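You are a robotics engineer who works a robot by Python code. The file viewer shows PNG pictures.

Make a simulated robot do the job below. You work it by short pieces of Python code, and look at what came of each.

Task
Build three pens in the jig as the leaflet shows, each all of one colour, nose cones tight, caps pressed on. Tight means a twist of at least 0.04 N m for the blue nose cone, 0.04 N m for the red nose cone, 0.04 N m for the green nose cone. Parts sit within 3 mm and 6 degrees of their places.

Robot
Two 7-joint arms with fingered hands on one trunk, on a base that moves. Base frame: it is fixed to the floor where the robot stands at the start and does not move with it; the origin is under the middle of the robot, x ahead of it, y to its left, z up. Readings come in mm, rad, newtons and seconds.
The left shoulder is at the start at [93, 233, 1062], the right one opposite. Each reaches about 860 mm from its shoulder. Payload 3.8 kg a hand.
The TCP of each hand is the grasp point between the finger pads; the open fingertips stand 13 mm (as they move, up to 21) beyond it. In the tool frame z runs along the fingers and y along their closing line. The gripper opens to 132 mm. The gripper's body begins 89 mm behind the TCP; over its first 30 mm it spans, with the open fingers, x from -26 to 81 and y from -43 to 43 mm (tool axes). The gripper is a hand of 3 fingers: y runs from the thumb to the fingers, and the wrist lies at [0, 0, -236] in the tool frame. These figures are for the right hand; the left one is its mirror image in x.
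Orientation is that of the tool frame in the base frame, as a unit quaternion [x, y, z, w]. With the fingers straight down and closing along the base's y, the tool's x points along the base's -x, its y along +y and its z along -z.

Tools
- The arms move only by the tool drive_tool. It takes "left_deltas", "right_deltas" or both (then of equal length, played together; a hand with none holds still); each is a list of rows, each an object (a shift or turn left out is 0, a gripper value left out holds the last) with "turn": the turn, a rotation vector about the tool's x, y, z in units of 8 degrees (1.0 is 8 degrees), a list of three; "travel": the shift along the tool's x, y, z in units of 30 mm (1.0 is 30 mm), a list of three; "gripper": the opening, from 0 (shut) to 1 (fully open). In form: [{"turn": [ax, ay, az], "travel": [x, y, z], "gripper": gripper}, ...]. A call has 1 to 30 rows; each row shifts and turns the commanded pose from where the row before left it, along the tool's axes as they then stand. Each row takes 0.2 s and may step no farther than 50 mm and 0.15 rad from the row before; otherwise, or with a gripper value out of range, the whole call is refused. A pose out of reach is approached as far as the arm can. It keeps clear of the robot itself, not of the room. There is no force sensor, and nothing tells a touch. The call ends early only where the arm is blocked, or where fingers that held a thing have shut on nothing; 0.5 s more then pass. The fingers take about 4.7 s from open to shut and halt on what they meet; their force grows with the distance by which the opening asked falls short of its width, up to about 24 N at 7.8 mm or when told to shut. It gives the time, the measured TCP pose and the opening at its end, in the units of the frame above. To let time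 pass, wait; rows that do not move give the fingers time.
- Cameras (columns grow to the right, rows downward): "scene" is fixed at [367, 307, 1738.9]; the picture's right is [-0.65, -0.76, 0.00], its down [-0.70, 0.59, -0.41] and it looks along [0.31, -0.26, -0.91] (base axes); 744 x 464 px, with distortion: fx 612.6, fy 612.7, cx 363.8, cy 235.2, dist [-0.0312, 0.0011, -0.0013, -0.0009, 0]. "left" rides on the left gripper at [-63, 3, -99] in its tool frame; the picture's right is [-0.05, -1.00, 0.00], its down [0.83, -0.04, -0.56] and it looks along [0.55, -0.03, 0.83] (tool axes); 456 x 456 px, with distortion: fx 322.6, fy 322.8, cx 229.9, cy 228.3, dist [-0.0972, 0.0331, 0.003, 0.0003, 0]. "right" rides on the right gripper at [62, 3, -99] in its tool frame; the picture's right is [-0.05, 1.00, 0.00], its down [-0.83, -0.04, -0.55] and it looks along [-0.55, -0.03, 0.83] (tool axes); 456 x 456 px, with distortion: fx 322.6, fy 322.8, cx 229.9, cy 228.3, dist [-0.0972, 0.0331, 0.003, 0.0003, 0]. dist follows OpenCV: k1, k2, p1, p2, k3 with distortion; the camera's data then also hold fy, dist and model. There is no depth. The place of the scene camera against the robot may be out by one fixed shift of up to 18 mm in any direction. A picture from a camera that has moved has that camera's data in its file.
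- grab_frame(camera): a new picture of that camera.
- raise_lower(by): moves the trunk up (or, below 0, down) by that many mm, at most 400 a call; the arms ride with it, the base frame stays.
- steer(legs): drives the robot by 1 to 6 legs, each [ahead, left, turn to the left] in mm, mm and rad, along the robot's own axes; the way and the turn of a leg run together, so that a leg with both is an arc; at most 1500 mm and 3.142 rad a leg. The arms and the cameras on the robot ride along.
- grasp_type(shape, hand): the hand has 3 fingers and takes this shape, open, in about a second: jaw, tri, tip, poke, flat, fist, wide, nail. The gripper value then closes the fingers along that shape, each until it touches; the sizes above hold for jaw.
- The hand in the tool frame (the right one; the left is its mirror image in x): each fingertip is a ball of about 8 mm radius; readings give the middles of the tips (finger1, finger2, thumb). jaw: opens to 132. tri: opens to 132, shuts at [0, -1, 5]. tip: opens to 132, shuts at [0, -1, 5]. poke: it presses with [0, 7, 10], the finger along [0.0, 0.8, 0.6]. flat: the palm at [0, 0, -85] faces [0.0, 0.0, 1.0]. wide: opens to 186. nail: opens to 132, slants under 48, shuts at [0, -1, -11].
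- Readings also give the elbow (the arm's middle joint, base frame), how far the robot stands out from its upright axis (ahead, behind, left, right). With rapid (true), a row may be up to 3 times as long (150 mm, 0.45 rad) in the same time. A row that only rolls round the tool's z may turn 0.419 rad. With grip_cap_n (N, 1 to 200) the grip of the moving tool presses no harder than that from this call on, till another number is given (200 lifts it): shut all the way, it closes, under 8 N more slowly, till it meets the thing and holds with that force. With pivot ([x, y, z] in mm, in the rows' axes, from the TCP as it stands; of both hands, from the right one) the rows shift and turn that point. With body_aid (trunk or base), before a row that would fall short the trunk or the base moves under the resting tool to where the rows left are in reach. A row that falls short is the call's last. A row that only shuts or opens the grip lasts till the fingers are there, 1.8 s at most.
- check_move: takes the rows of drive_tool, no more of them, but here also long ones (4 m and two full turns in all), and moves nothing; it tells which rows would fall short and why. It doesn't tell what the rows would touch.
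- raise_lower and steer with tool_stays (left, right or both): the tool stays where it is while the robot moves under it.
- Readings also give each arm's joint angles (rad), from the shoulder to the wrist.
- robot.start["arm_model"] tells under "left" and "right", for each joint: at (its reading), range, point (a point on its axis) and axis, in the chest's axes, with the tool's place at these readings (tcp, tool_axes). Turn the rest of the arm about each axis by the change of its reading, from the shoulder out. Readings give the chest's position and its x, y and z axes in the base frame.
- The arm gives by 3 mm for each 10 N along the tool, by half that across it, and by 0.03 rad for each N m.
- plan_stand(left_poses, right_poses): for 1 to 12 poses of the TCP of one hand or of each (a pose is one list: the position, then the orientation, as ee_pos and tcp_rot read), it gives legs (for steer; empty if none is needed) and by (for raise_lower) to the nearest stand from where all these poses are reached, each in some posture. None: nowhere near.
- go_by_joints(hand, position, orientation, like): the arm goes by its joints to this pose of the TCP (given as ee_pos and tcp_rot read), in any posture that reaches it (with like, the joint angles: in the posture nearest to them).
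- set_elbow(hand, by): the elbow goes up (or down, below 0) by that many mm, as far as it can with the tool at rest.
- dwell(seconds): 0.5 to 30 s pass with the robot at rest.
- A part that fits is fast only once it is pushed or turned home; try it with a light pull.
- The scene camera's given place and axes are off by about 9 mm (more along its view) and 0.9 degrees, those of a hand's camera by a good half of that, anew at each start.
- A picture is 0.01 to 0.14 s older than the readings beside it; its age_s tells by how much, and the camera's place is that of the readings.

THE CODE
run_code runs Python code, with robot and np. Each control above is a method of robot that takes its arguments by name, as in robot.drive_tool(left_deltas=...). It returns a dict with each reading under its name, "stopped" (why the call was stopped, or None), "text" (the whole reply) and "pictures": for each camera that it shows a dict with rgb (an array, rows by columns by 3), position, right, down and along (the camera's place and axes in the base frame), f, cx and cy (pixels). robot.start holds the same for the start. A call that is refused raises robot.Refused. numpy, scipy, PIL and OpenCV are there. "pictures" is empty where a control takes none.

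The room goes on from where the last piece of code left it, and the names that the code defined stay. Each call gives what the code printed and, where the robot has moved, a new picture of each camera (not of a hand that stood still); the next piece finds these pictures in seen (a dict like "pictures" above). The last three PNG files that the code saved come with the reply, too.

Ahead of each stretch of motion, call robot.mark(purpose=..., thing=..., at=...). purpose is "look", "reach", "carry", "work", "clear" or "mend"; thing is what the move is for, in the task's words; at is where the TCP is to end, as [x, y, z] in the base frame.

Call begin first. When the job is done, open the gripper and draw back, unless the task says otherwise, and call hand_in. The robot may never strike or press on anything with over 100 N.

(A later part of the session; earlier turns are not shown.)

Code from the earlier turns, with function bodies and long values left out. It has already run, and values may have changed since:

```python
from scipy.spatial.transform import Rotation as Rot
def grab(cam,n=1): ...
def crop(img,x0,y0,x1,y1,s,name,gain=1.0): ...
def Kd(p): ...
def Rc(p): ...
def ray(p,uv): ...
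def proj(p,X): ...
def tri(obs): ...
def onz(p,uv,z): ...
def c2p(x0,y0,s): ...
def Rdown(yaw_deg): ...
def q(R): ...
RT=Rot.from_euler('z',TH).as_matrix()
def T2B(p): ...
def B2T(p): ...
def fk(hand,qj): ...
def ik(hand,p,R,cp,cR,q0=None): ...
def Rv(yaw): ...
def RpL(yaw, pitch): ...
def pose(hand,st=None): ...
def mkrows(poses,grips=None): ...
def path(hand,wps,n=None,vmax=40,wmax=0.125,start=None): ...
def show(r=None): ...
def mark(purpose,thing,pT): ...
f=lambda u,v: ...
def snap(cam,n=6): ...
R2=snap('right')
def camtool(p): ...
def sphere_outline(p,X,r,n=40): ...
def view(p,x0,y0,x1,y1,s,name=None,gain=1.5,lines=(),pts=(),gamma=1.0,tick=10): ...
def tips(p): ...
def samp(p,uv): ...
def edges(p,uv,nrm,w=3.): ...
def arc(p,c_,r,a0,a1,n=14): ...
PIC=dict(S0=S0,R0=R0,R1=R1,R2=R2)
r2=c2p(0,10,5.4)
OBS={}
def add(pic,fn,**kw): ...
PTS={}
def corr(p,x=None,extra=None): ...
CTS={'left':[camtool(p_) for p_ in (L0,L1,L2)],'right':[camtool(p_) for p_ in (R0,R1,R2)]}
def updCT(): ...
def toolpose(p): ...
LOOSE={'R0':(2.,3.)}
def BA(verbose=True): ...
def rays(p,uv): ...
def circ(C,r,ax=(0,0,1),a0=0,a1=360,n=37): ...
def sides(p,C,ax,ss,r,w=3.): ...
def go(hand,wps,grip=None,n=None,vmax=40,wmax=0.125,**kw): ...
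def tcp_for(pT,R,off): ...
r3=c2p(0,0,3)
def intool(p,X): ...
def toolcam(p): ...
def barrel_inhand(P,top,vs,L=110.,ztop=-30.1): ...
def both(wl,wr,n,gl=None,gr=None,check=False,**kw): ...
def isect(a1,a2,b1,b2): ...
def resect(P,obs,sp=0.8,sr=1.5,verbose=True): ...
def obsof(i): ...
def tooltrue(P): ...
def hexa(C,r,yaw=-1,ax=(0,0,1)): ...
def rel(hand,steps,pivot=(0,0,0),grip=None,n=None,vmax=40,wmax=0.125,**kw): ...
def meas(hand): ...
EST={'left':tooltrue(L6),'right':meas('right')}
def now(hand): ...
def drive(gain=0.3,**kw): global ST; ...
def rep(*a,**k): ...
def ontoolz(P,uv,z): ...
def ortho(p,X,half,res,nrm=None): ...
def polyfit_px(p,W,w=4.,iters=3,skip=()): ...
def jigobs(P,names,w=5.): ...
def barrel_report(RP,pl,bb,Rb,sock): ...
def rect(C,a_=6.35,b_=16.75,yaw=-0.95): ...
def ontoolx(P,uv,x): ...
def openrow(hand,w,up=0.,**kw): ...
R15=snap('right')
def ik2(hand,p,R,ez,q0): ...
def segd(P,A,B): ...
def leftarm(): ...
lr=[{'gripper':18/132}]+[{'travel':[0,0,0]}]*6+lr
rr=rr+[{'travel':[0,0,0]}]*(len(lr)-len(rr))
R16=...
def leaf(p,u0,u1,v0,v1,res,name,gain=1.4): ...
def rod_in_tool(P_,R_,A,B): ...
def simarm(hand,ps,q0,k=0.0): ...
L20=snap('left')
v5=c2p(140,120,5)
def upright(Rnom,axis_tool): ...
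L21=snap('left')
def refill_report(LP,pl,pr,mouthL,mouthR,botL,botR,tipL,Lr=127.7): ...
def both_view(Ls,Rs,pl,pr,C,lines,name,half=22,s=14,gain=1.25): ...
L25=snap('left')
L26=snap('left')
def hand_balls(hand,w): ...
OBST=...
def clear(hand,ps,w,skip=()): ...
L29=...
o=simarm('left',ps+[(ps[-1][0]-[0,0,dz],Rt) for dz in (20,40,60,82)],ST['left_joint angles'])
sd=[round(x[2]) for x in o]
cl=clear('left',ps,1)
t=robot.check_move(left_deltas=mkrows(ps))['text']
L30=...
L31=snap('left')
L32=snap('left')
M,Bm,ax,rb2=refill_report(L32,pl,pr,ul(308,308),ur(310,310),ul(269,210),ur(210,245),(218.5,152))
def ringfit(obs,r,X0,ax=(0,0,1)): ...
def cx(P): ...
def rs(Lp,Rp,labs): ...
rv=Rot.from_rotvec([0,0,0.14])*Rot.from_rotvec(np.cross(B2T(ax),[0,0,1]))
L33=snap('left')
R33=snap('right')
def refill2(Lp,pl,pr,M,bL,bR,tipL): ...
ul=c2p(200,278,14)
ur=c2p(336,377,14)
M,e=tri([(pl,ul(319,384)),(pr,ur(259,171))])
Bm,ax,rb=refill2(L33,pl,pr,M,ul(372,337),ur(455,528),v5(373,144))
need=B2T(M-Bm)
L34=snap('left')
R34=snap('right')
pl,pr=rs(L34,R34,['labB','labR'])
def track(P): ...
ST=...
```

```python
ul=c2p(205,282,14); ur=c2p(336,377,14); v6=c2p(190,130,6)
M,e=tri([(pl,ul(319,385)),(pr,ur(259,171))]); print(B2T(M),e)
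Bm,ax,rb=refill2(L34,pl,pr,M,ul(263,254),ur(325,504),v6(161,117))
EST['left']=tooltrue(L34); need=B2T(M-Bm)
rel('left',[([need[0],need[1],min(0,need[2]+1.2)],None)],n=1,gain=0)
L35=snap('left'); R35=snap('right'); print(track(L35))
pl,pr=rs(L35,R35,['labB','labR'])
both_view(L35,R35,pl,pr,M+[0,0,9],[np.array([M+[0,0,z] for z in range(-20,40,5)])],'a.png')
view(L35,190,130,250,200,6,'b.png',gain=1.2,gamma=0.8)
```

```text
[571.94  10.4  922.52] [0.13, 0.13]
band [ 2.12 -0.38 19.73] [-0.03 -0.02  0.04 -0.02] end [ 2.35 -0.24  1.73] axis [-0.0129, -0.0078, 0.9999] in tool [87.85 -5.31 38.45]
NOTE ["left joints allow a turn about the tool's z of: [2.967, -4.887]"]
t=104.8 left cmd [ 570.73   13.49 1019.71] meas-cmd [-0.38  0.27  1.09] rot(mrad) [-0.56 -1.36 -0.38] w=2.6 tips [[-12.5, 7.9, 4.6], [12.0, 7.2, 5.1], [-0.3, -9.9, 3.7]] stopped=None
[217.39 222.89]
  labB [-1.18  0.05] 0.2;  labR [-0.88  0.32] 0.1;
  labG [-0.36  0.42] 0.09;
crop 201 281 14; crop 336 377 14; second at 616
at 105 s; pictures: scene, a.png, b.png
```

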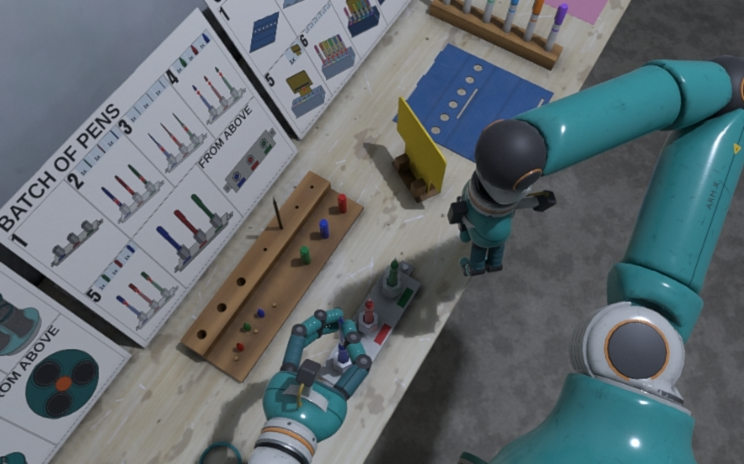

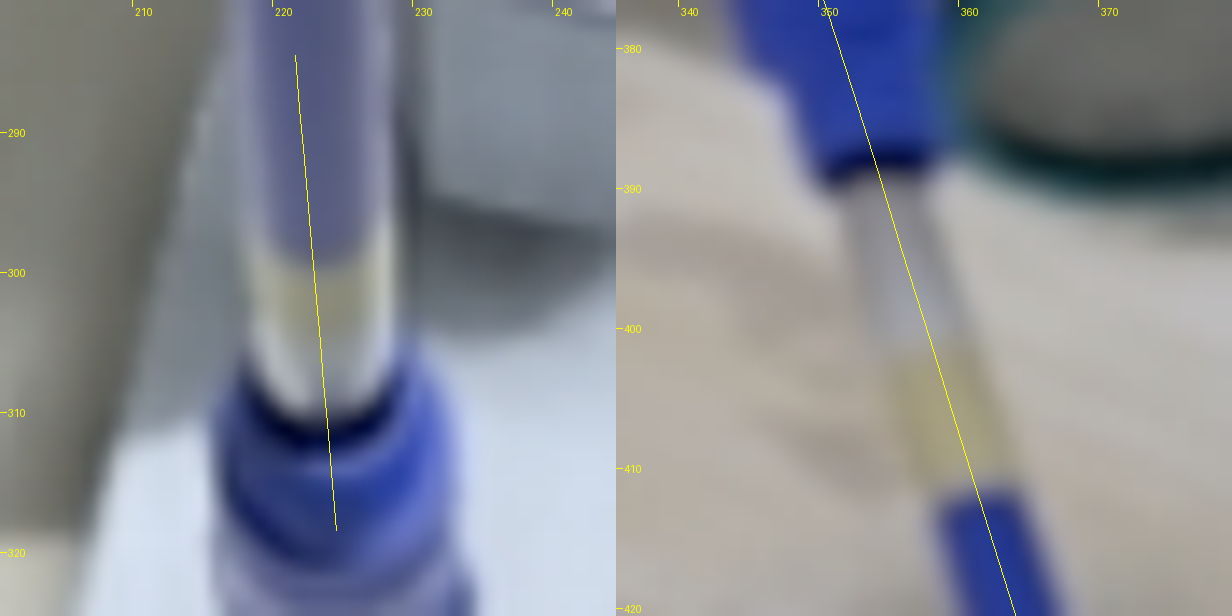

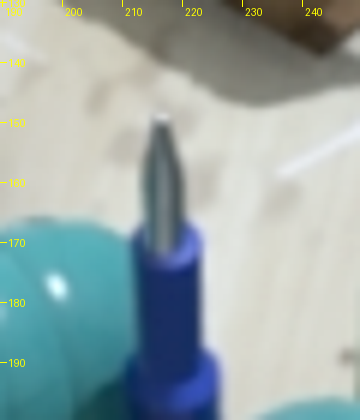

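```python
mark('carry','blue refill',B2T(EST['left'][0])+[1,0.6,-75])
rel('left',[([0,0,-5.5],None)],n=2,gain=0)
L36=snap('left'); R36=snap('right'); print(track(L36))
pl,pr=rs(L36,R36,['labB','labR'])
both_view(L36,R36,pl,pr,M+[0,0,9],[np.array([M+[0,0,z] for z in range(-20,40,5)])],'a.png')
```

```text
NOTE ["left joints allow a turn about the tool's z of: [2.967, -4.887]"]
t=105.6 left cmd [ 570.73   13.49 1014.21] meas-cmd [-0.37 -0.63 -0.02] rot(mrad) [-1.44 -2.11 -0.26] w=2.6 tips [[-12.5, 7.9, 4.6], [12.0, 7.2, 5.1], [-0.3, -9.9, 3.7]] stopped=None
[217.32 222.95]
  labB [-1.97 -1.66] 0.18;  labR [-1.53 -1.41] 0.15;
  labG [-0.4   0.52] 0.07;
crop 199 276 14; crop 335 377 14; second at 616
at 106 s; pictures: scene, left, a.png
```

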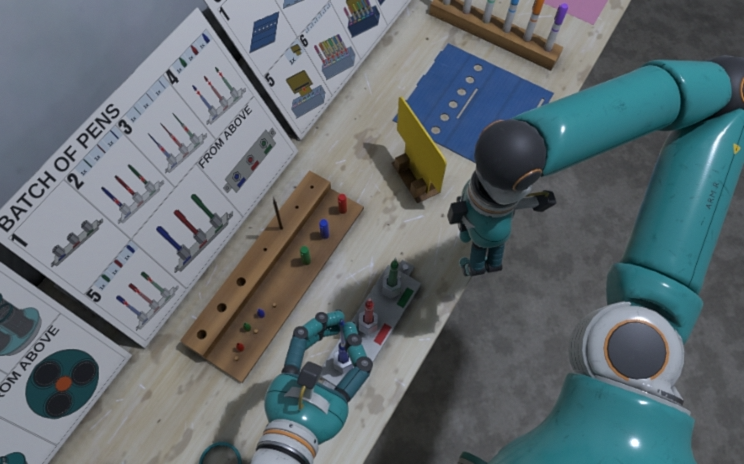

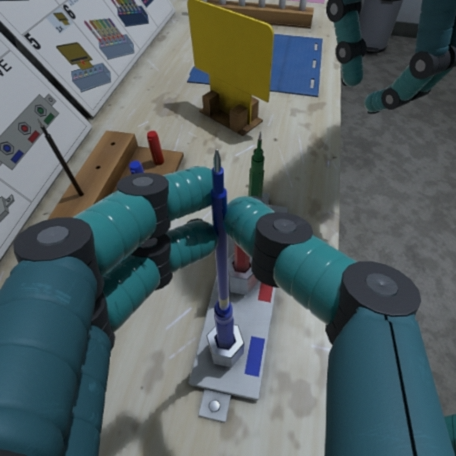

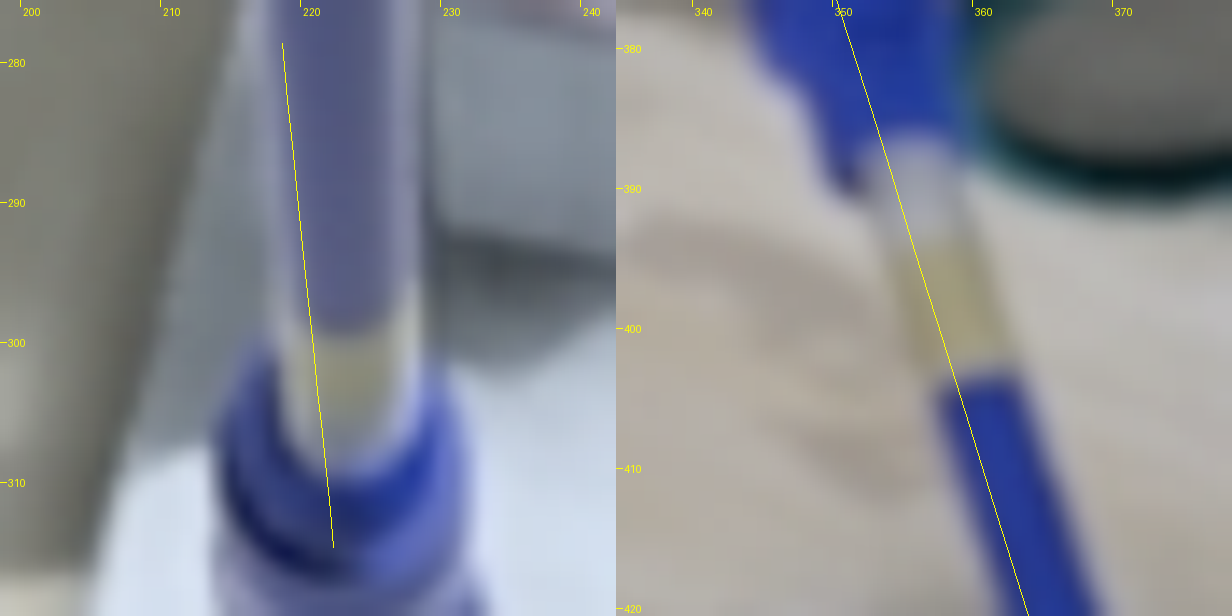

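```python
EST['left']=tooltrue(L36)
rel('left',[([2.2,0.5,-22],[-0.008,0.013,0]),([2.2,0.5,-69],None)],pivot=[0,-1.3,4],vmax=10); leftarm()
mark('clear','blue refill',[548,120,955])
openrow('left',18)
L37=snap('left'); R37=snap('right')
both_view(L37,R37,corr(L37),pr,M,[],'a.png',half=45,s=8)
OBST.update(penB=(572,10.3,943,6),coneB=(723.95,10.9,826,5.7),coneG=(729.5,40.2,826,5.7),coneR=(720.4,71.2,826,5.7),peg1=(713.7,-12.1,815,3.1),peg2=(714.6,38,815,3.1),peg3=(715.5,88,815,3.1))
def clear1(hand,P_,R_,w,skip=()):
    Bs=hand_balls(hand,w); W=np.c_[(P_+Bs[:,:3]@R_.T)@RT,Bs[:,3]]; res={}
    for k,(n_,t_,top,r_) in OBST.items():
        if k in skip: continue
        dh=np.maximum(np.hypot(W[:,0]-n_,W[:,1]-t_)-r_,0); dz=np.maximum(W[:,2]-top,0); res[k]=(np.hypot(dh,dz)-W[:,3]).min()
    res['step']=(np.hypot(np.maximum(STEP+0.0166*W[:,1]-W[:,0],0),np.maximum(W[:,2]-831,0))-W[:,3]).min()
    return res
p2=resect(R2,obsof('R2'),verbose=False); e1=B2T(onz(p2,r2(1400,428),831)); e2=B2T(onz(p2,r2(20,515),831)); print(e1,e2); STEP=e1[0]-0.0166*e1[1]
for k,gone in (('coneB',[]),('coneR',[]),('coneG',['coneB']),('coneG',['coneB','coneR']),('coneR',['coneB','coneG'])):
    out=[]
    for yaw in range(-60,170,10):
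        R_=Rv(yaw); g=T2B(tcp_for([*OBST[k][:2],818.3],R_,[0,3.3,4.8])); c=[clear1('right',g,R_,w,gone+[k]) for w in (0,7,14)]; m=min((v,kk) for cc in c for kk,v in cc.items()); out.append(f'{yaw}:{m[0]:.1f}{m[1]}')
    print(k,gone,' '.join(out))
```

```text
NOTE ["left joints allow a turn about the tool's z of: [2.618, -5.061]"]
t=108.1 left cmd [571.49  14.39 945.02] meas-cmd [0.96 0.64 0.01] rot(mrad) [-0.19  2.16 -1.3 ] w=2.6 tips [[-12.2, 6.8, 4.8], [12.0, 7.2, 5.1], [-0.3, -9.9, 3.7]] stopped=None
left q [1.874, 1.08, -1.347, 2.379, -2.492, 0.429, -0.675] elbow [ 546.54  524.96 1063.  ] wrist [ 529.64  230.84 1029.37] axis-to-spindle 110
NOTE ["left joints allow a turn about the tool's z of: [2.618, -5.061]"]
t=109.2 left cmd [571.78  14.58 945.03] meas-cmd [0.59 0.24 0.18] rot(mrad) [-2.    0.74 -1.84] w=17.4 tips [[-10.9, 16.7, 6.0], [11.5, 15.8, 4.5], [-0.2, -17.6, 3.6]] stopped=None
crop 178 199 8; crop 309 344 8; second at 720
[755.4  109.93 831.  ] [752.65 -70.63 831.  ]
coneB [] -60:-5.0step -50:-5.2coneG -40:-5.6coneG -30:-4.6coneG -20:-3.4peg1 -10:-1.9peg1 0:-2.3coneG 10:-4.9coneG 20:-5.6coneG 30:-5.0coneG 40:-2.9coneG 50:-3.2step 60:-5.0step 70:-6.1step 80:-7.0step 90:-7.2step 100:-6.9step 110:-5.8step 120:-4.8step 130:-2.8step 140:0.6step 150:-3.4coneG 160:-6.8coneG
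coneR [] -60:-4.3peg3 -50:-4.7peg3 -40:-4.9peg3 -30:-4.9peg3 -20:-4.9peg3 -10:-4.1peg3 0:-3.3coneG 10:-5.6coneG 20:-5.7coneG 30:-4.2coneG 40:-3.6peg3 50:-4.9peg3 60:-4.9peg3 70:-4.9peg3 80:-4.8peg3 90:-4.8step 100:-4.5step 110:-3.6step 120:-1.7step 130:1.1step 140:0.8coneG 150:-2.0coneG 160:-3.9coneG
coneG ['coneB'] -60:-7.3step -50:-7.3step -40:-6.9step -30:-5.2step -20:-3.9coneR -10:-4.0coneR 0:-2.2peg2 10:-4.0peg2 20:-4.9peg2 30:-4.9peg2 40:-4.9peg2 50:-6.2step 60:-7.3step 70:-8.6step 80:-8.6step 90:-8.6step 100:-8.6step 110:-8.6step 120:-7.3step 130:-5.7step 140:-4.9peg2 150:-4.9peg2 160:-4.9peg2
coneG ['coneB', 'coneR'] -60:-7.3step -50:-7.3step -40:-6.9step -30:-5.2step -20:-3.2step -10:-0.2peg2 0:-2.2peg2 10:-4.0peg2 20:-4.9peg2 30:-4.9peg2 40:-4.9peg2 50:-6.2step 60:-7.3step 70:-8.6step 80:-8.6step 90:-8.6step 100:-8.6step 110:-8.6step 120:-7.3step 130:-5.7step 140:-4.9peg2 150:-4.9peg2 160:-4.9peg2
coneR ['coneB', 'coneG'] -60:-4.3peg3 -50:-4.7peg3 -40:-4.9peg3 -30:-4.9peg3 -20:-4.9peg3 -10:-4.1peg3 0:-1.8peg3 10:0.8peg3 20:1.5peg3 30:-1.2peg3 40:-3.6peg3 50:-4.9peg3 60:-4.9peg3 70:-4.9peg3 80:-4.8peg3 90:-4.8step 100:-4.5step 110:-3.6step 120:-1.7step 130:1.1step 140:4.0peg3 150:2.0peg3 160:-0.1peg3
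at 109 s; pictures: scene, left, a.png
```

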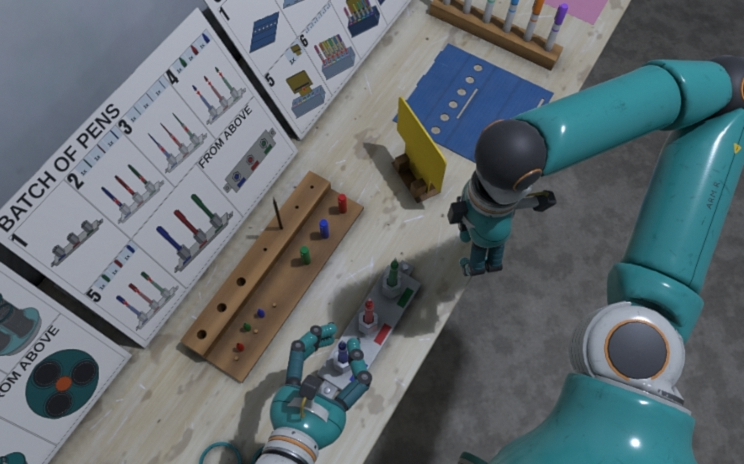

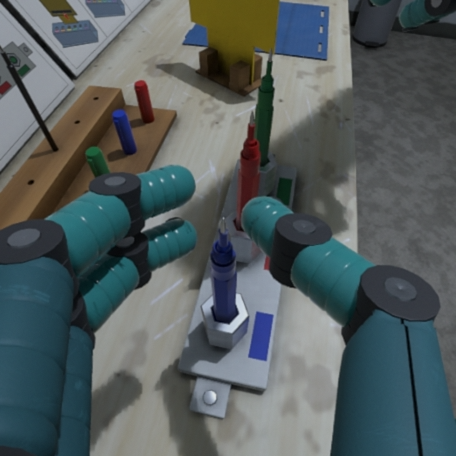

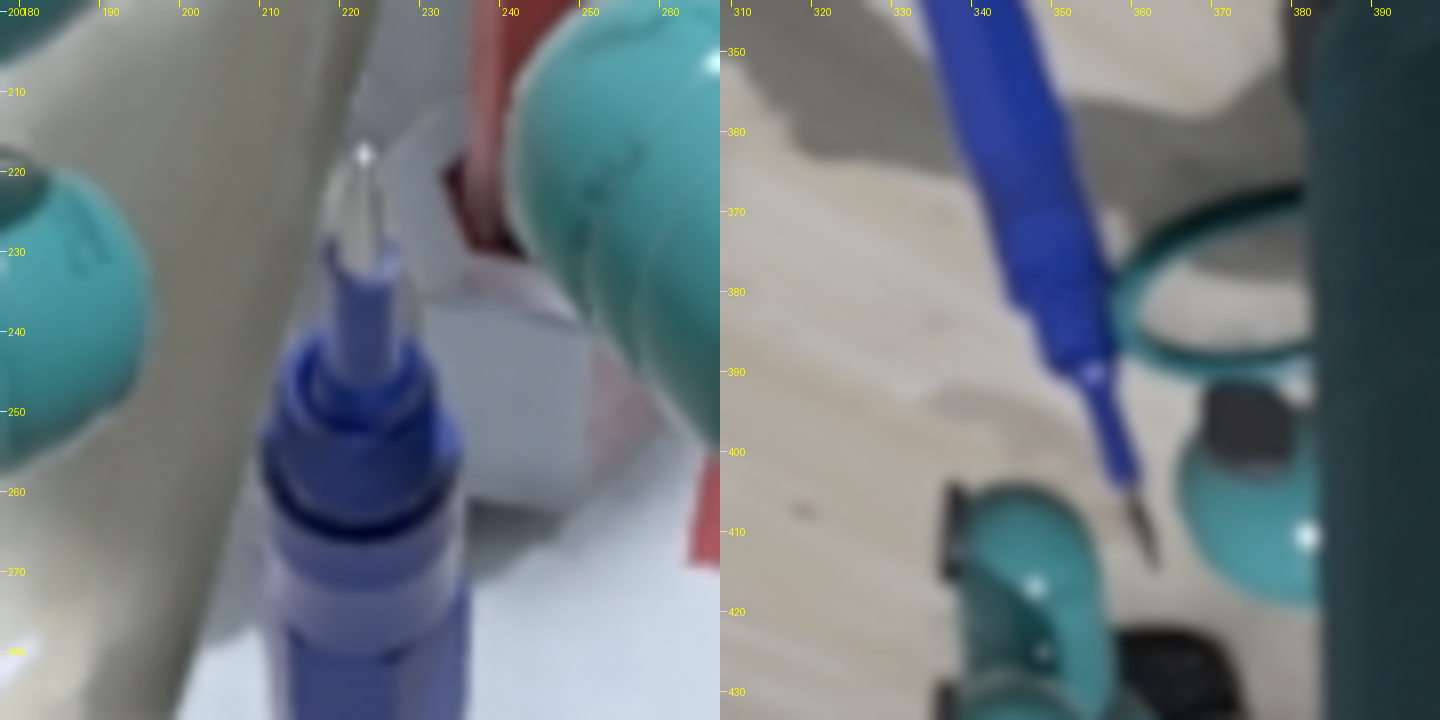

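```python
ZS=809.0
CON={k:B2T(PTS[k])[:2] for k in('coneB','coneG','coneR')}; PEG={k:B2T(PTS[k])[:2] for k in('peg1','peg2','peg3')}
def fballs(w):
    B=[]
    for x,sg,ym in((12,1,37),(-12,1,37),(0,-1,41)):
        tip=np.array((x,sg*(8.5+w/2)-.5,4.8)); dj=np.array((x,sg*(22+w*.46),-13)); mj=np.array((x,sg*(ym+w*.33),-44))
        for t in np.linspace(0,1,10): B.append(np.r_[tip*(1-t)+dj*t,8+.9*t])
        for t in np.linspace(0,1,5): B.append(np.r_[dj*(1-t)+mj*t,9.5])
    return np.array(B)
hs=np.linspace(0,23.5,24); rs_=np.interp(hs,[0,9,23.5],[5.7,5.7,2.5])
def cclear(k,R_,w,gone,h=9.3,off=(0,3.0,4.8)):
    g=tcp_for([*CON[k],ZS+h],R_,off); res={}
    Bs=np.vstack([fballs(x) for x in (1,w/2,w)]); W=g+Bs[:,:3]@(RT.T@R_).T; r_=Bs[:,3]
    for kk,c_ in CON.items():
        if kk==k or kk in gone: continue
        dd=np.linalg.norm(W[:,:2]-c_,axis=1); res[kk]=(np.hypot(np.maximum(dd[:,None]-rs_,0),W[:,2:3]-ZS-hs).min(1)-r_).min()
    for kk,c_ in PEG.items():
        res[kk]=(np.hypot(np.maximum(np.linalg.norm(W[:,:2]-c_,axis=1)-3.1,0),np.maximum(W[:,2]-815,0))-r_).min()
    res['step']=(np.hypot(np.maximum(STEP+0.0166*W[:,1]-W[:,0],0),np.maximum(W[:,2]-831,0))-r_).min()
    return res
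for k,gone in (('coneB',[]),('coneR',[]),('coneG',[]),('coneG',['coneB','coneR'])):
    out=[]
    for yaw in range(-180,180,4):
        c=cclear(k,Rv(yaw),9,gone); m=sorted((round(v,1),kk) for kk,v in c.items())
        if m[0][0]>0: out.append(f'{yaw}:{m[0][0]}{m[0][1]}/{m[1][0]}{m[1][1]}')
    print(k,gone,'  '.join(out))
view(L21,280,90,420,200,10,'a.png',gain=1.4,gamma=0.7)
view(L26,290,150,456,290,8,'b.png',gain=1.4,gamma=0.7)
```

```text
coneB [] 132:0.4step/2.2peg1  136:1.6step/3.0peg1  140:2.5coneG/3.0step  144:1.0coneG/4.5step
coneR [] -116:0.3step/0.5coneG  -112:0.4step/1.5coneG  -108:0.6step/2.4coneG  -104:1.0step/3.1coneG  -100:1.4step/3.1peg3  -96:2.0step/2.2peg3  -92:1.4peg3/2.7step  -88:0.5peg3/2.3step  120:0.4peg3/1.2step  124:1.3peg3/2.2step  128:2.1peg3/3.3step  132:3.0peg3/3.9coneG  136:3.3coneG/3.9peg3  140:2.6coneG/4.1peg3  144:1.7coneG/3.3peg3  148:0.7coneG/2.5peg3
coneG [] 
coneG ['coneB', 'coneR'] -12:0.4step/0.5peg2
at 109 s; pictures: a.png, b.png
```

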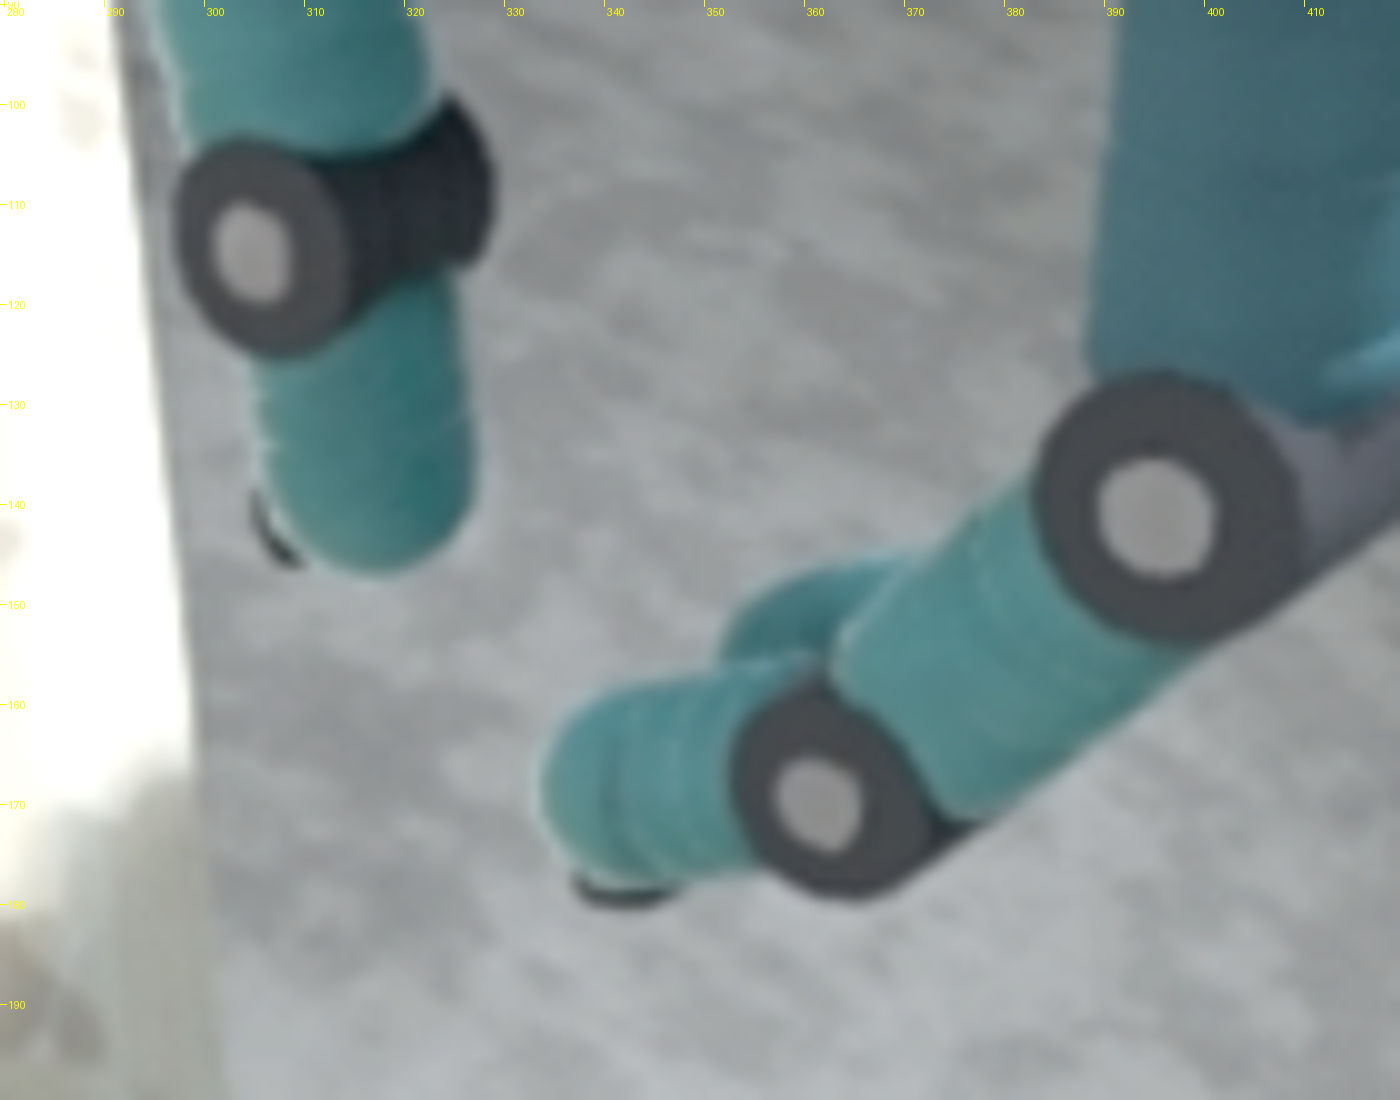

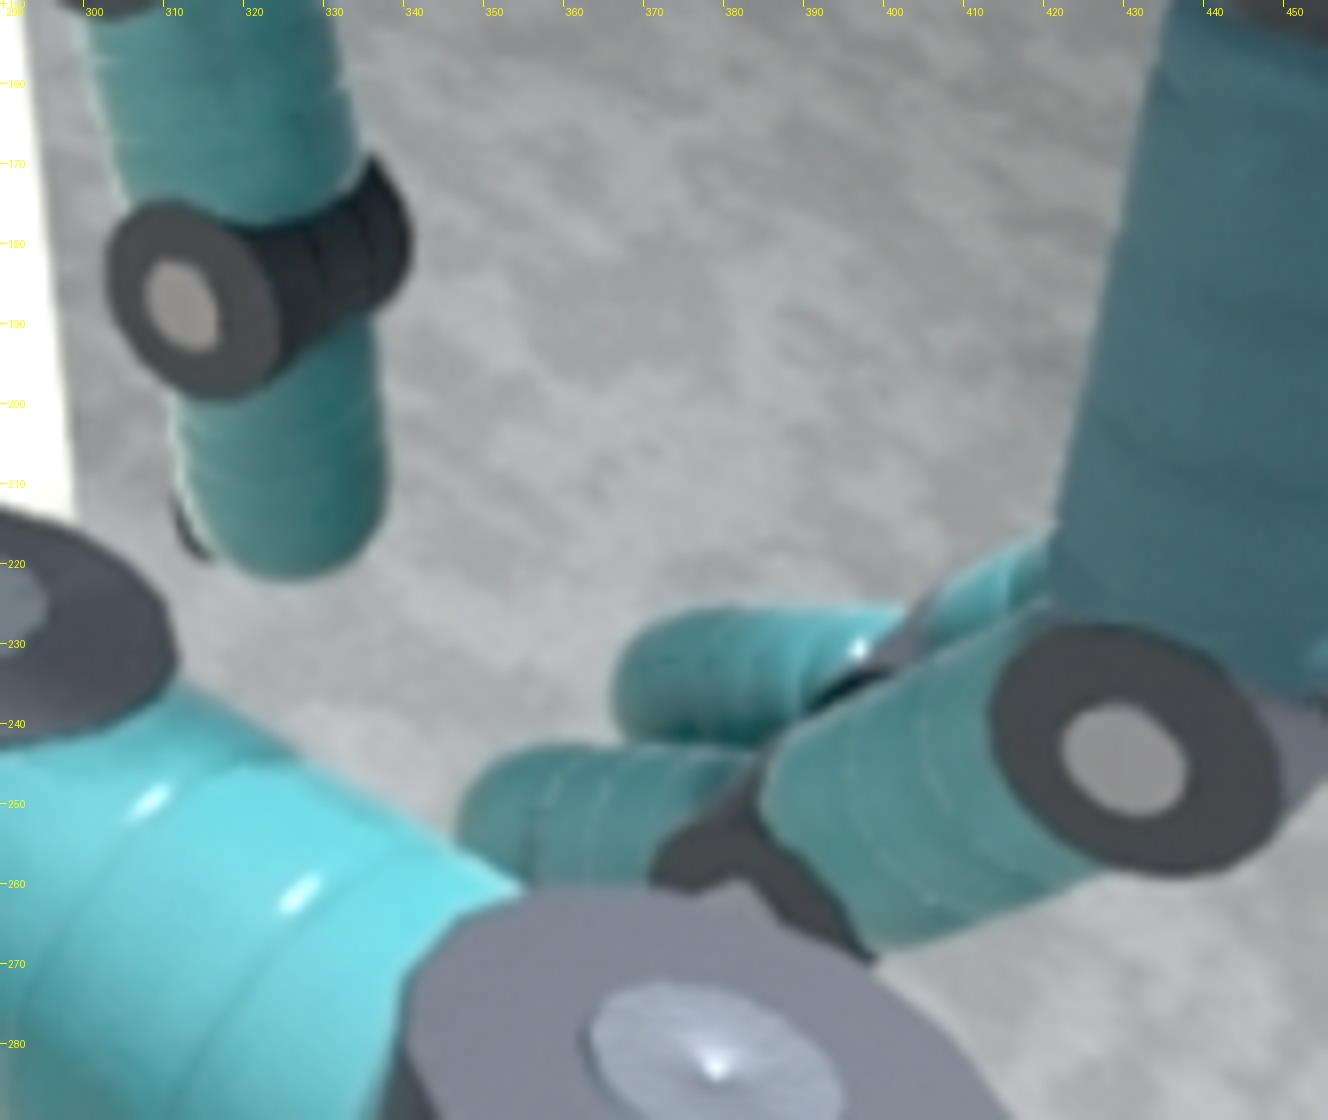

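```python
Rc_=Rv(139); gC=tcp_for([*CON['coneB'],ZS+9.3],Rc_,(0,3.0,4.8)); print(gC)
pr_=path('right',[([580,-110,985],Rv(82)),(gC+[-25,-18,115],Rv(128)),(gC+[0,0,32],Rc_)],vmax=24,start=now('right'))
pl_=path('left',[([548,122,958],RpL(-84,10))],n=9,start=now('left'))
o=simarm('left',pl_,ST['left_joint angles']); sd=[round(x[2]) for x in o]; print(sd,o[-1][:2])
rr=mkrows(pr_,[9/132]*30); lr=mkrows(pl_,[None,None]+[50/132]*30); lr+=[{'travel':[0,0,0]}]*(len(rr)-len(lr))
cl=clear('right',pr_,20); t=robot.check_move(left_deltas=lr,right_deltas=rr)['text']; print(len(rr),cl,t)
print(robot.check_move(right_deltas=rr+[{'travel':[0,0,1.1]}])['text'])
if t.startswith('every') and min(sd)>=62:
    mark('reach','blue nose cone',gC)
    drive(left_deltas=lr,right_deltas=rr); leftarm(); print(ST['right_joint angles'])
    R38=snap('right'); L38=snap('left')
    view(R38,0,0,456,456,3,'a.png',gain=1.3,gamma=0.8,pts=proj(corr(R38),np.array(list(PTS.values()))),tick=20)
    view(L38,0,0,456,456,3,'b.png',gain=1.2,gamma=0.8,pts=proj(corr(L38),np.array(list(PTS.values()))),tick=20)
```

```text
[725.92  13.17 823.1 ]
Traceback (most recent call last):
  File "code71", line 4, in <module>
    pl_=path('left',[([548,122,958],RpL(-84,10))],n=9,start=now('left'))
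                                    ~~~^^^^^^^^
  File "code6", line 3, in RpL
    return Rp(yaw,pitch)@np.diag([-1.,-1,1])
           ~~^^^^^^^^^^^
TypeError: 'dict' object is not callable
at 109 s; pictures: none, as the robot has not moved
```

```python
def RpL(yaw,pitch):
    y=np.radians(17.8+yaw);p=np.radians(pitch)
    z=np.array([np.cos(y)*np.cos(p),np.sin(y)*np.cos(p),-np.sin(p)]); x=np.array([np.cos(y)*np.sin(p),np.sin(y)*np.sin(p),np.cos(p)])
    return np.array([x,np.cross(z,x),z]).T@np.diag([-1.,-1,1])
pl_=path('left',[([548,122,958],RpL(-84,10))],n=9,start=now('left'))
o=simarm('left',pl_,ST['left_joint angles']); sd=[round(x[2]) for x in o]; print(sd,o[-1][:2])
rr=mkrows(pr_,[9/132]*30); lr=mkrows(pl_,[None,None]+[50/132]*30); lr+=[{'travel':[0,0,0]}]*(len(rr)-len(lr))
cl=clear('right',pr_,20); t=robot.check_move(left_deltas=lr,right_deltas=rr)['text']; print(len(rr),cl,t)
print(robot.check_move(right_deltas=rr+[{'travel':[0,0,1.1]}])['text'])
if t.startswith('every') and min(sd)>=62:
    mark('reach','blue nose cone',gC)
    drive(left_deltas=lr,right_deltas=rr); leftarm(); print(ST['right_joint angles'])
    R38=snap('right'); L38=snap('left')
    view(R38,0,0,456,456,3,'a.png',gain=1.3,gamma=0.8,pts=proj(corr(R38),np.array(list(PTS.values()))),tick=20)
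    view(L38,0,0,456,456,3,'b.png',gain=1.2,gamma=0.8,pts=proj(corr(L38),np.array(list(PTS.values()))),tick=20)
```

```text
[111, 110, 109, 107, 105, 101, 95, 90, 87] (array([ 1.66,  1.52, -1.35,  2.48, -2.57, -0.11, -0.74]), array([ 440.73,  630.  , 1077.03]))
23 {'K': 74, 'penR': 30, 'penG': 28, 'penB': 66, 'capR': 168, 'capB': 115, 'capG': 64, 'hub': 208, 'coneB': 20, 'coneG': 18, 'coneR': 40, 'peg1': 28, 'peg2': 34, 'peg3': 63} every row is in reach
left fingertips at the last pose, as now bent (base frame): [[504.0, 283.0, 969.0], [501.0, 287.0, 946.0], [471.0, 273.0, 958.0]]
right fingertips at the last pose, as now bent (base frame): [[691.0, 213.0, 850.0], [669.0, 221.0, 850.0], [695.0, 251.0, 851.0]]
every row is in reach
right fingertips at the last pose, as now bent (base frame): [[691.0, 213.0, 817.0], [669.0, 221.0, 817.0], [695.0, 251.0, 818.0]]
NOTE ["left joints allow a turn about the tool's z of: [2.443, -4.538]", "right joints allow a turn about the tool's z of: [5.76, 0.0]"]
t=114.2 left cmd [548. 122. 958.] meas-cmd [-0.12 -0.29 -0.53] rot(mrad) [-3.64  1.54  3.39] w=49.9 tips [[-12.7, 33.2, 5.9], [12.3, 33.6, 4.9], [0.0, -33.2, 3.6]] stopped=None
t=114.2 right cmd [725.92  13.17 855.1 ] meas-cmd [ 0.16  0.45 -0.03] rot(mrad) [ 1.83 -5.44  2.85] w=8.1 tips [[12.0, 12.6, 4.8], [-12.1, 12.6, 4.7], [0.1, -13.5, 3.2]] stopped=None
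left q [1.662, 1.518, -1.368, 2.484, -2.457, -0.115, -0.862] elbow [ 440.63  630.8  1078.2 ] wrist [523.72 353.57 998.07] axis-to-spindle 86
[1.92, 0.92, -1.175, 1.62, 1.59, -1.649, -2.869]
at 114 s; pictures: scene, right, left, a.png, b.png
```

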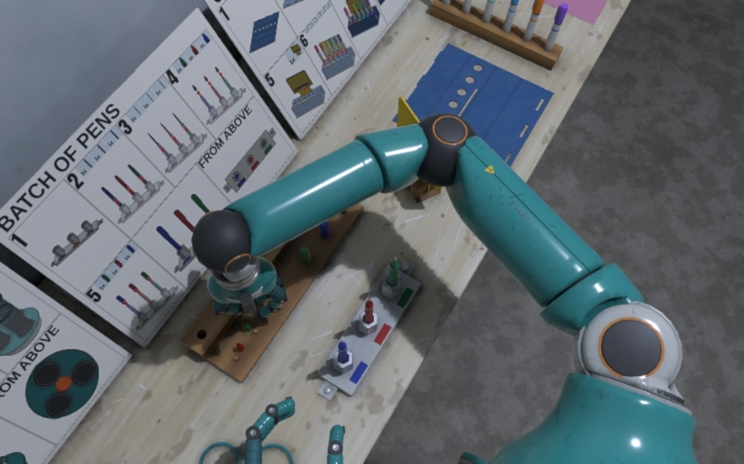

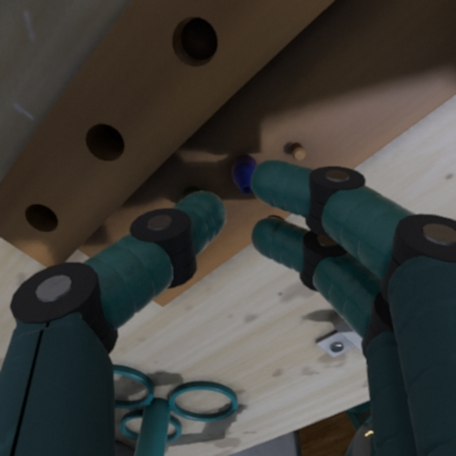

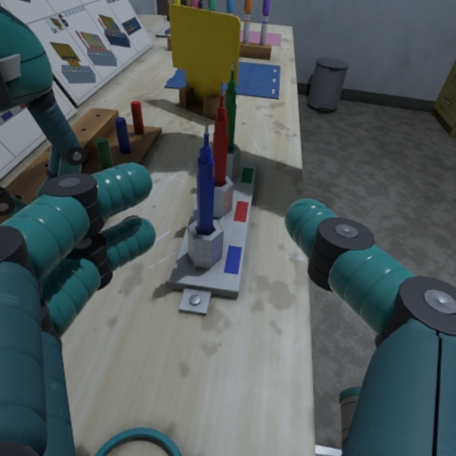

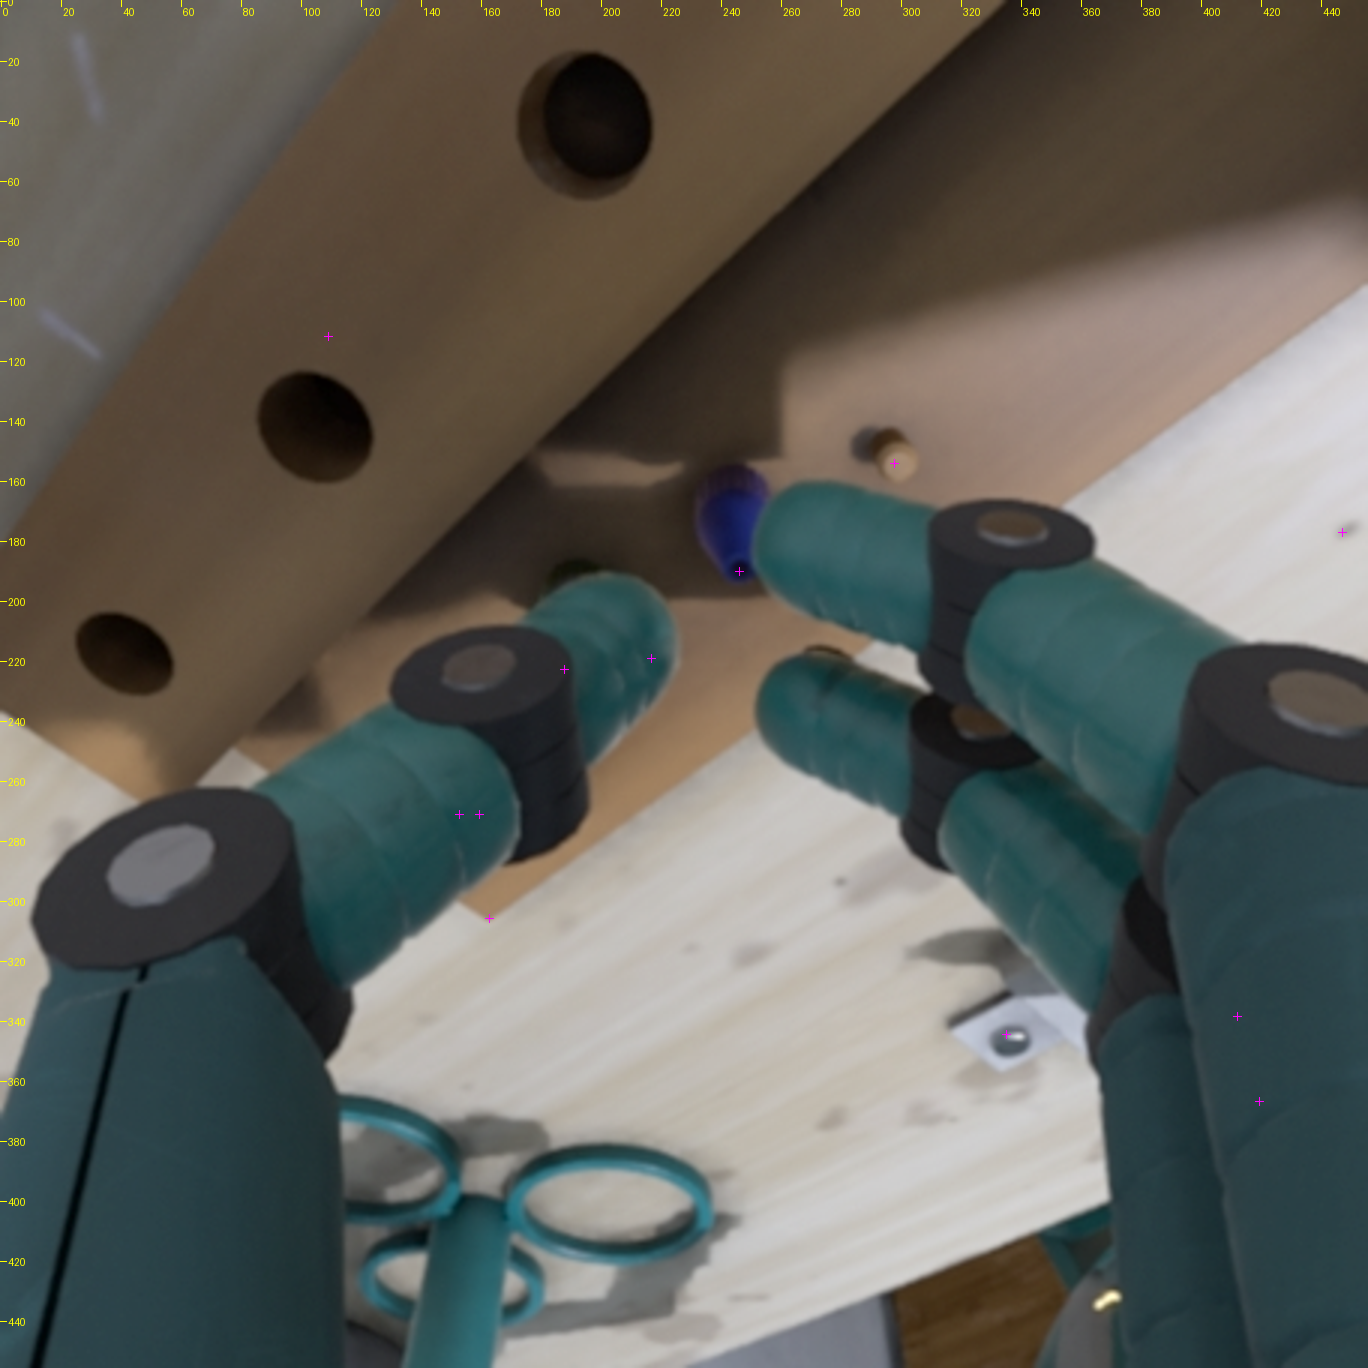

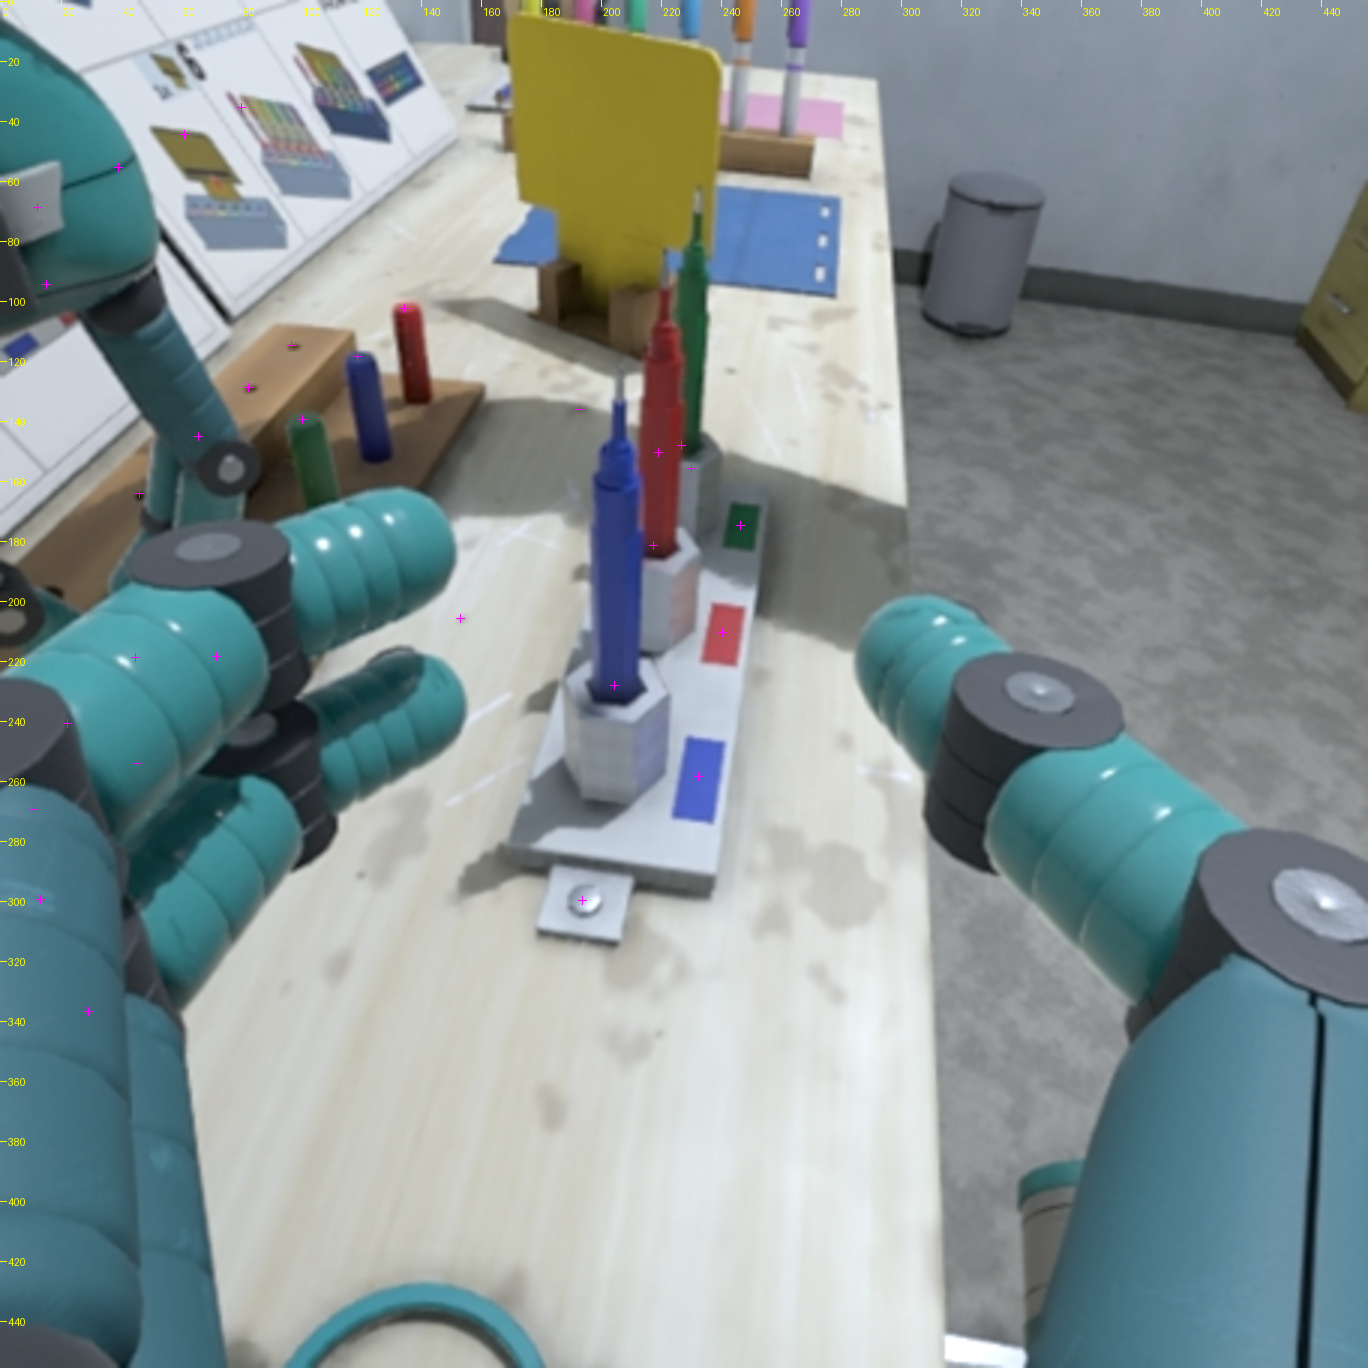

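```python
PIC['R38']=R38; LOOSE['R38']=(0.8,1.5); PIC['L38']=L38; LOOSE['L38']=(0.8,1.5)
add('R38',r3,holeR=(585,125),holeB=(315,427),holeG=(125,654),coneB=(740,568),peg1=(899,463),spot2=(1348,528),screwL=(1011,1041),rackL=(490,920))
add('R13',r3,holeR=(553,201)); add('L16',r3,holeR=(537,836),holeB=(448,1010),holeG=(343,1216)); add('L17',r3,holeR=(508,1098)); add('L18',r3,holeR=(470,1276))
add('L38',r3,refBb=(295,346),refGb=(251,388),screwL=(585,899),capR=(408,309),capB=(361,358),capG=(305,421))
for k,v in jigobs(L38,['labG','labR','labB'],3).items(): OBS[k]['L38']=tuple(v)
CTS['right']+=[camtool(R38),camtool(R16),camtool(R15)]; CTS['left']+=[camtool(P__) for P__ in (L38,L20,L21,L25,L26,L29,L30,L33)]; updCT(); BA(False)
for k in ('coneB','coneG','coneR','peg1','peg2','peg3','rackL','holeR','holeB'): print(k,B2T(PTS[k]))
pr=resect(R38,obsof('R38')); P_,R_=tooltrue(R38); print('tool',B2T(P_),'cone tip in tool',R_.T@(PTS['coneB']-P_),'z axis',B2T(R_[:,2]).round(4).tolist(),toolcam(R38)['position'])
C=PTS['coneB']; view(R38,215,140,315,210,14,'a.png',gain=1.6,gamma=0.6,lines=[proj(pr,circ(np.r_[C[:2],z],r_)) for z,r_ in((809,5.7),(818,5.7),(C[2],2.5))]+[proj(pr,circ(np.r_[PTS['peg1'][:2],z],3.1)) for z in (809,PTS['peg1'][2])])
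```

```text
labG [0.43 0.21] 0.1;  labR [0.42 0.13] 0.1;  labB [0.37 0.31] 0.1;
scene [-2.91  5.06  3.12 16.57 18.32 15.96] +- [2.25 2.18 1.23 2.3  2.39 1.48]
left [ 4.83 -0.74 -2.15 -3.51 -0.04  0.59] +- [0.29 0.26 0.36 1.49 1.62 1.4 ]
right [-3.78 -0.27  4.53 -6.58  1.42  2.73] +- [0.21 0.22 0.34 1.27 1.27 1.33]
S0 rms 0.21 [-0.    0.   -0.   -0.01 -0.   -0.02] [('refG', [-0.2, -1.0])]
R0 rms 0.22 [-0.49 -0.24  1.76  0.4   1.04  2.31] []
R1 rms 0.25 [-0.16  0.57  0.19 -0.71  1.23  0.47] [('refK', [-0.2, 0.9])]
R2 rms 0.20 [-0.55 -0.64 -0.34  0.46 -0.59  0.68] []
R3 rms 0.20 [ 0.13  0.44 -0.2  -0.09 -0.43 -0.29] []
R6 rms 0.20 [ 1.32  0.05  0.24  1.16 -2.07 -0.94] []
L6 rms 0.26 [ 0.63 -0.75  0.12  0.02  1.04 -0.32] []
R9 rms 0.17 [-0.02  0.55 -0.49 -1.45 -0.5  -2.05] []
R11 rms 0.10 [ 0.58  0.07  0.04  0.3  -0.47  0.39] []
R12 rms 0.03 [ 0.14 -1.1  -0.38 -0.72 -0.09  0.06] []
R13 rms 0.16 [-0.17  0.95 -0.16  0.93  1.43 -0.34] []
R14 rms 0.10 [-0.46  0.56 -0.1   0.81  0.38  0.18] []
L16 rms 0.30 [-0.02 -1.1   0.75  0.09  0.19  0.35] [('refR', [-0.2, -0.8]), ('spot3', [-0.8, 0.9])]
R16 rms 0.37 [-0.49 -0.35  0.9   0.36  0.23  1.29] [('capG', [-1.0, 0.4])]
L17 rms 0.26 [-0.05  0.33  0.01 -0.53 -0.33  1.22] [('peg1', [0.9, 0.1])]
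L18 rms 0.24 [-0.29 -1.12  0.25  0.87 -0.35 -1.48] []
L29 rms 0.16 [ 0.52  0.44 -0.4  -1.11 -0.86 -0.72] []
R38 rms 0.21 [-0.81  0.23 -1.27  0.36 -0.65 -1.11] []
L38 rms 0.11 [ 0.05  0.38  0.53  0.04 -0.16  1.41] []
tip r 8.06 dt [[-1.1, -0.0, -0.2], [0.9, -0.1, 0.5], [0.1, 0.2, 0.1], [-0.4, 0.2, -0.3], [0.3, 0.1, 0.1], [0.2, 0.2, 0.3], [-1.1, -0.1, -0.2], [0.2, -0.6, 0.2], [-0.4, 0.0, -0.2], [1.0, -0.1, -0.2], [-1.0, 0.2, 0.2], [-0.3, -0.1, 0.0], [0.4, -0.4, -0.1], [0.1, -0.2, -0.0], [-0.5, 1.0, 0.3]]
coneB [723.98  10.8  832.7 ]
coneG [729.55  40.11 832.13]
coneR [720.37  71.14 832.16]
peg1 [713.6  -12.07 814.52]
peg2 [714.64  37.88 814.71]
peg3 [715.48  87.88 815.07]
rackL [689.65 112.64 808.14]
holeR [774.82 -13.19 830.94]
holeB [775.79  36.56 830.78]
resect [-0.83  0.22 -1.27  0.39 -0.76 -1.19] rms 0.21
tool [725.75  13.46 854.34] cone tip in tool [ 0.33  3.3  21.62] z axis [0.0063, 0.0023, -1.0] [ 60.26  -0.39 -94.59]
at 114 s; pictures: a.png
```

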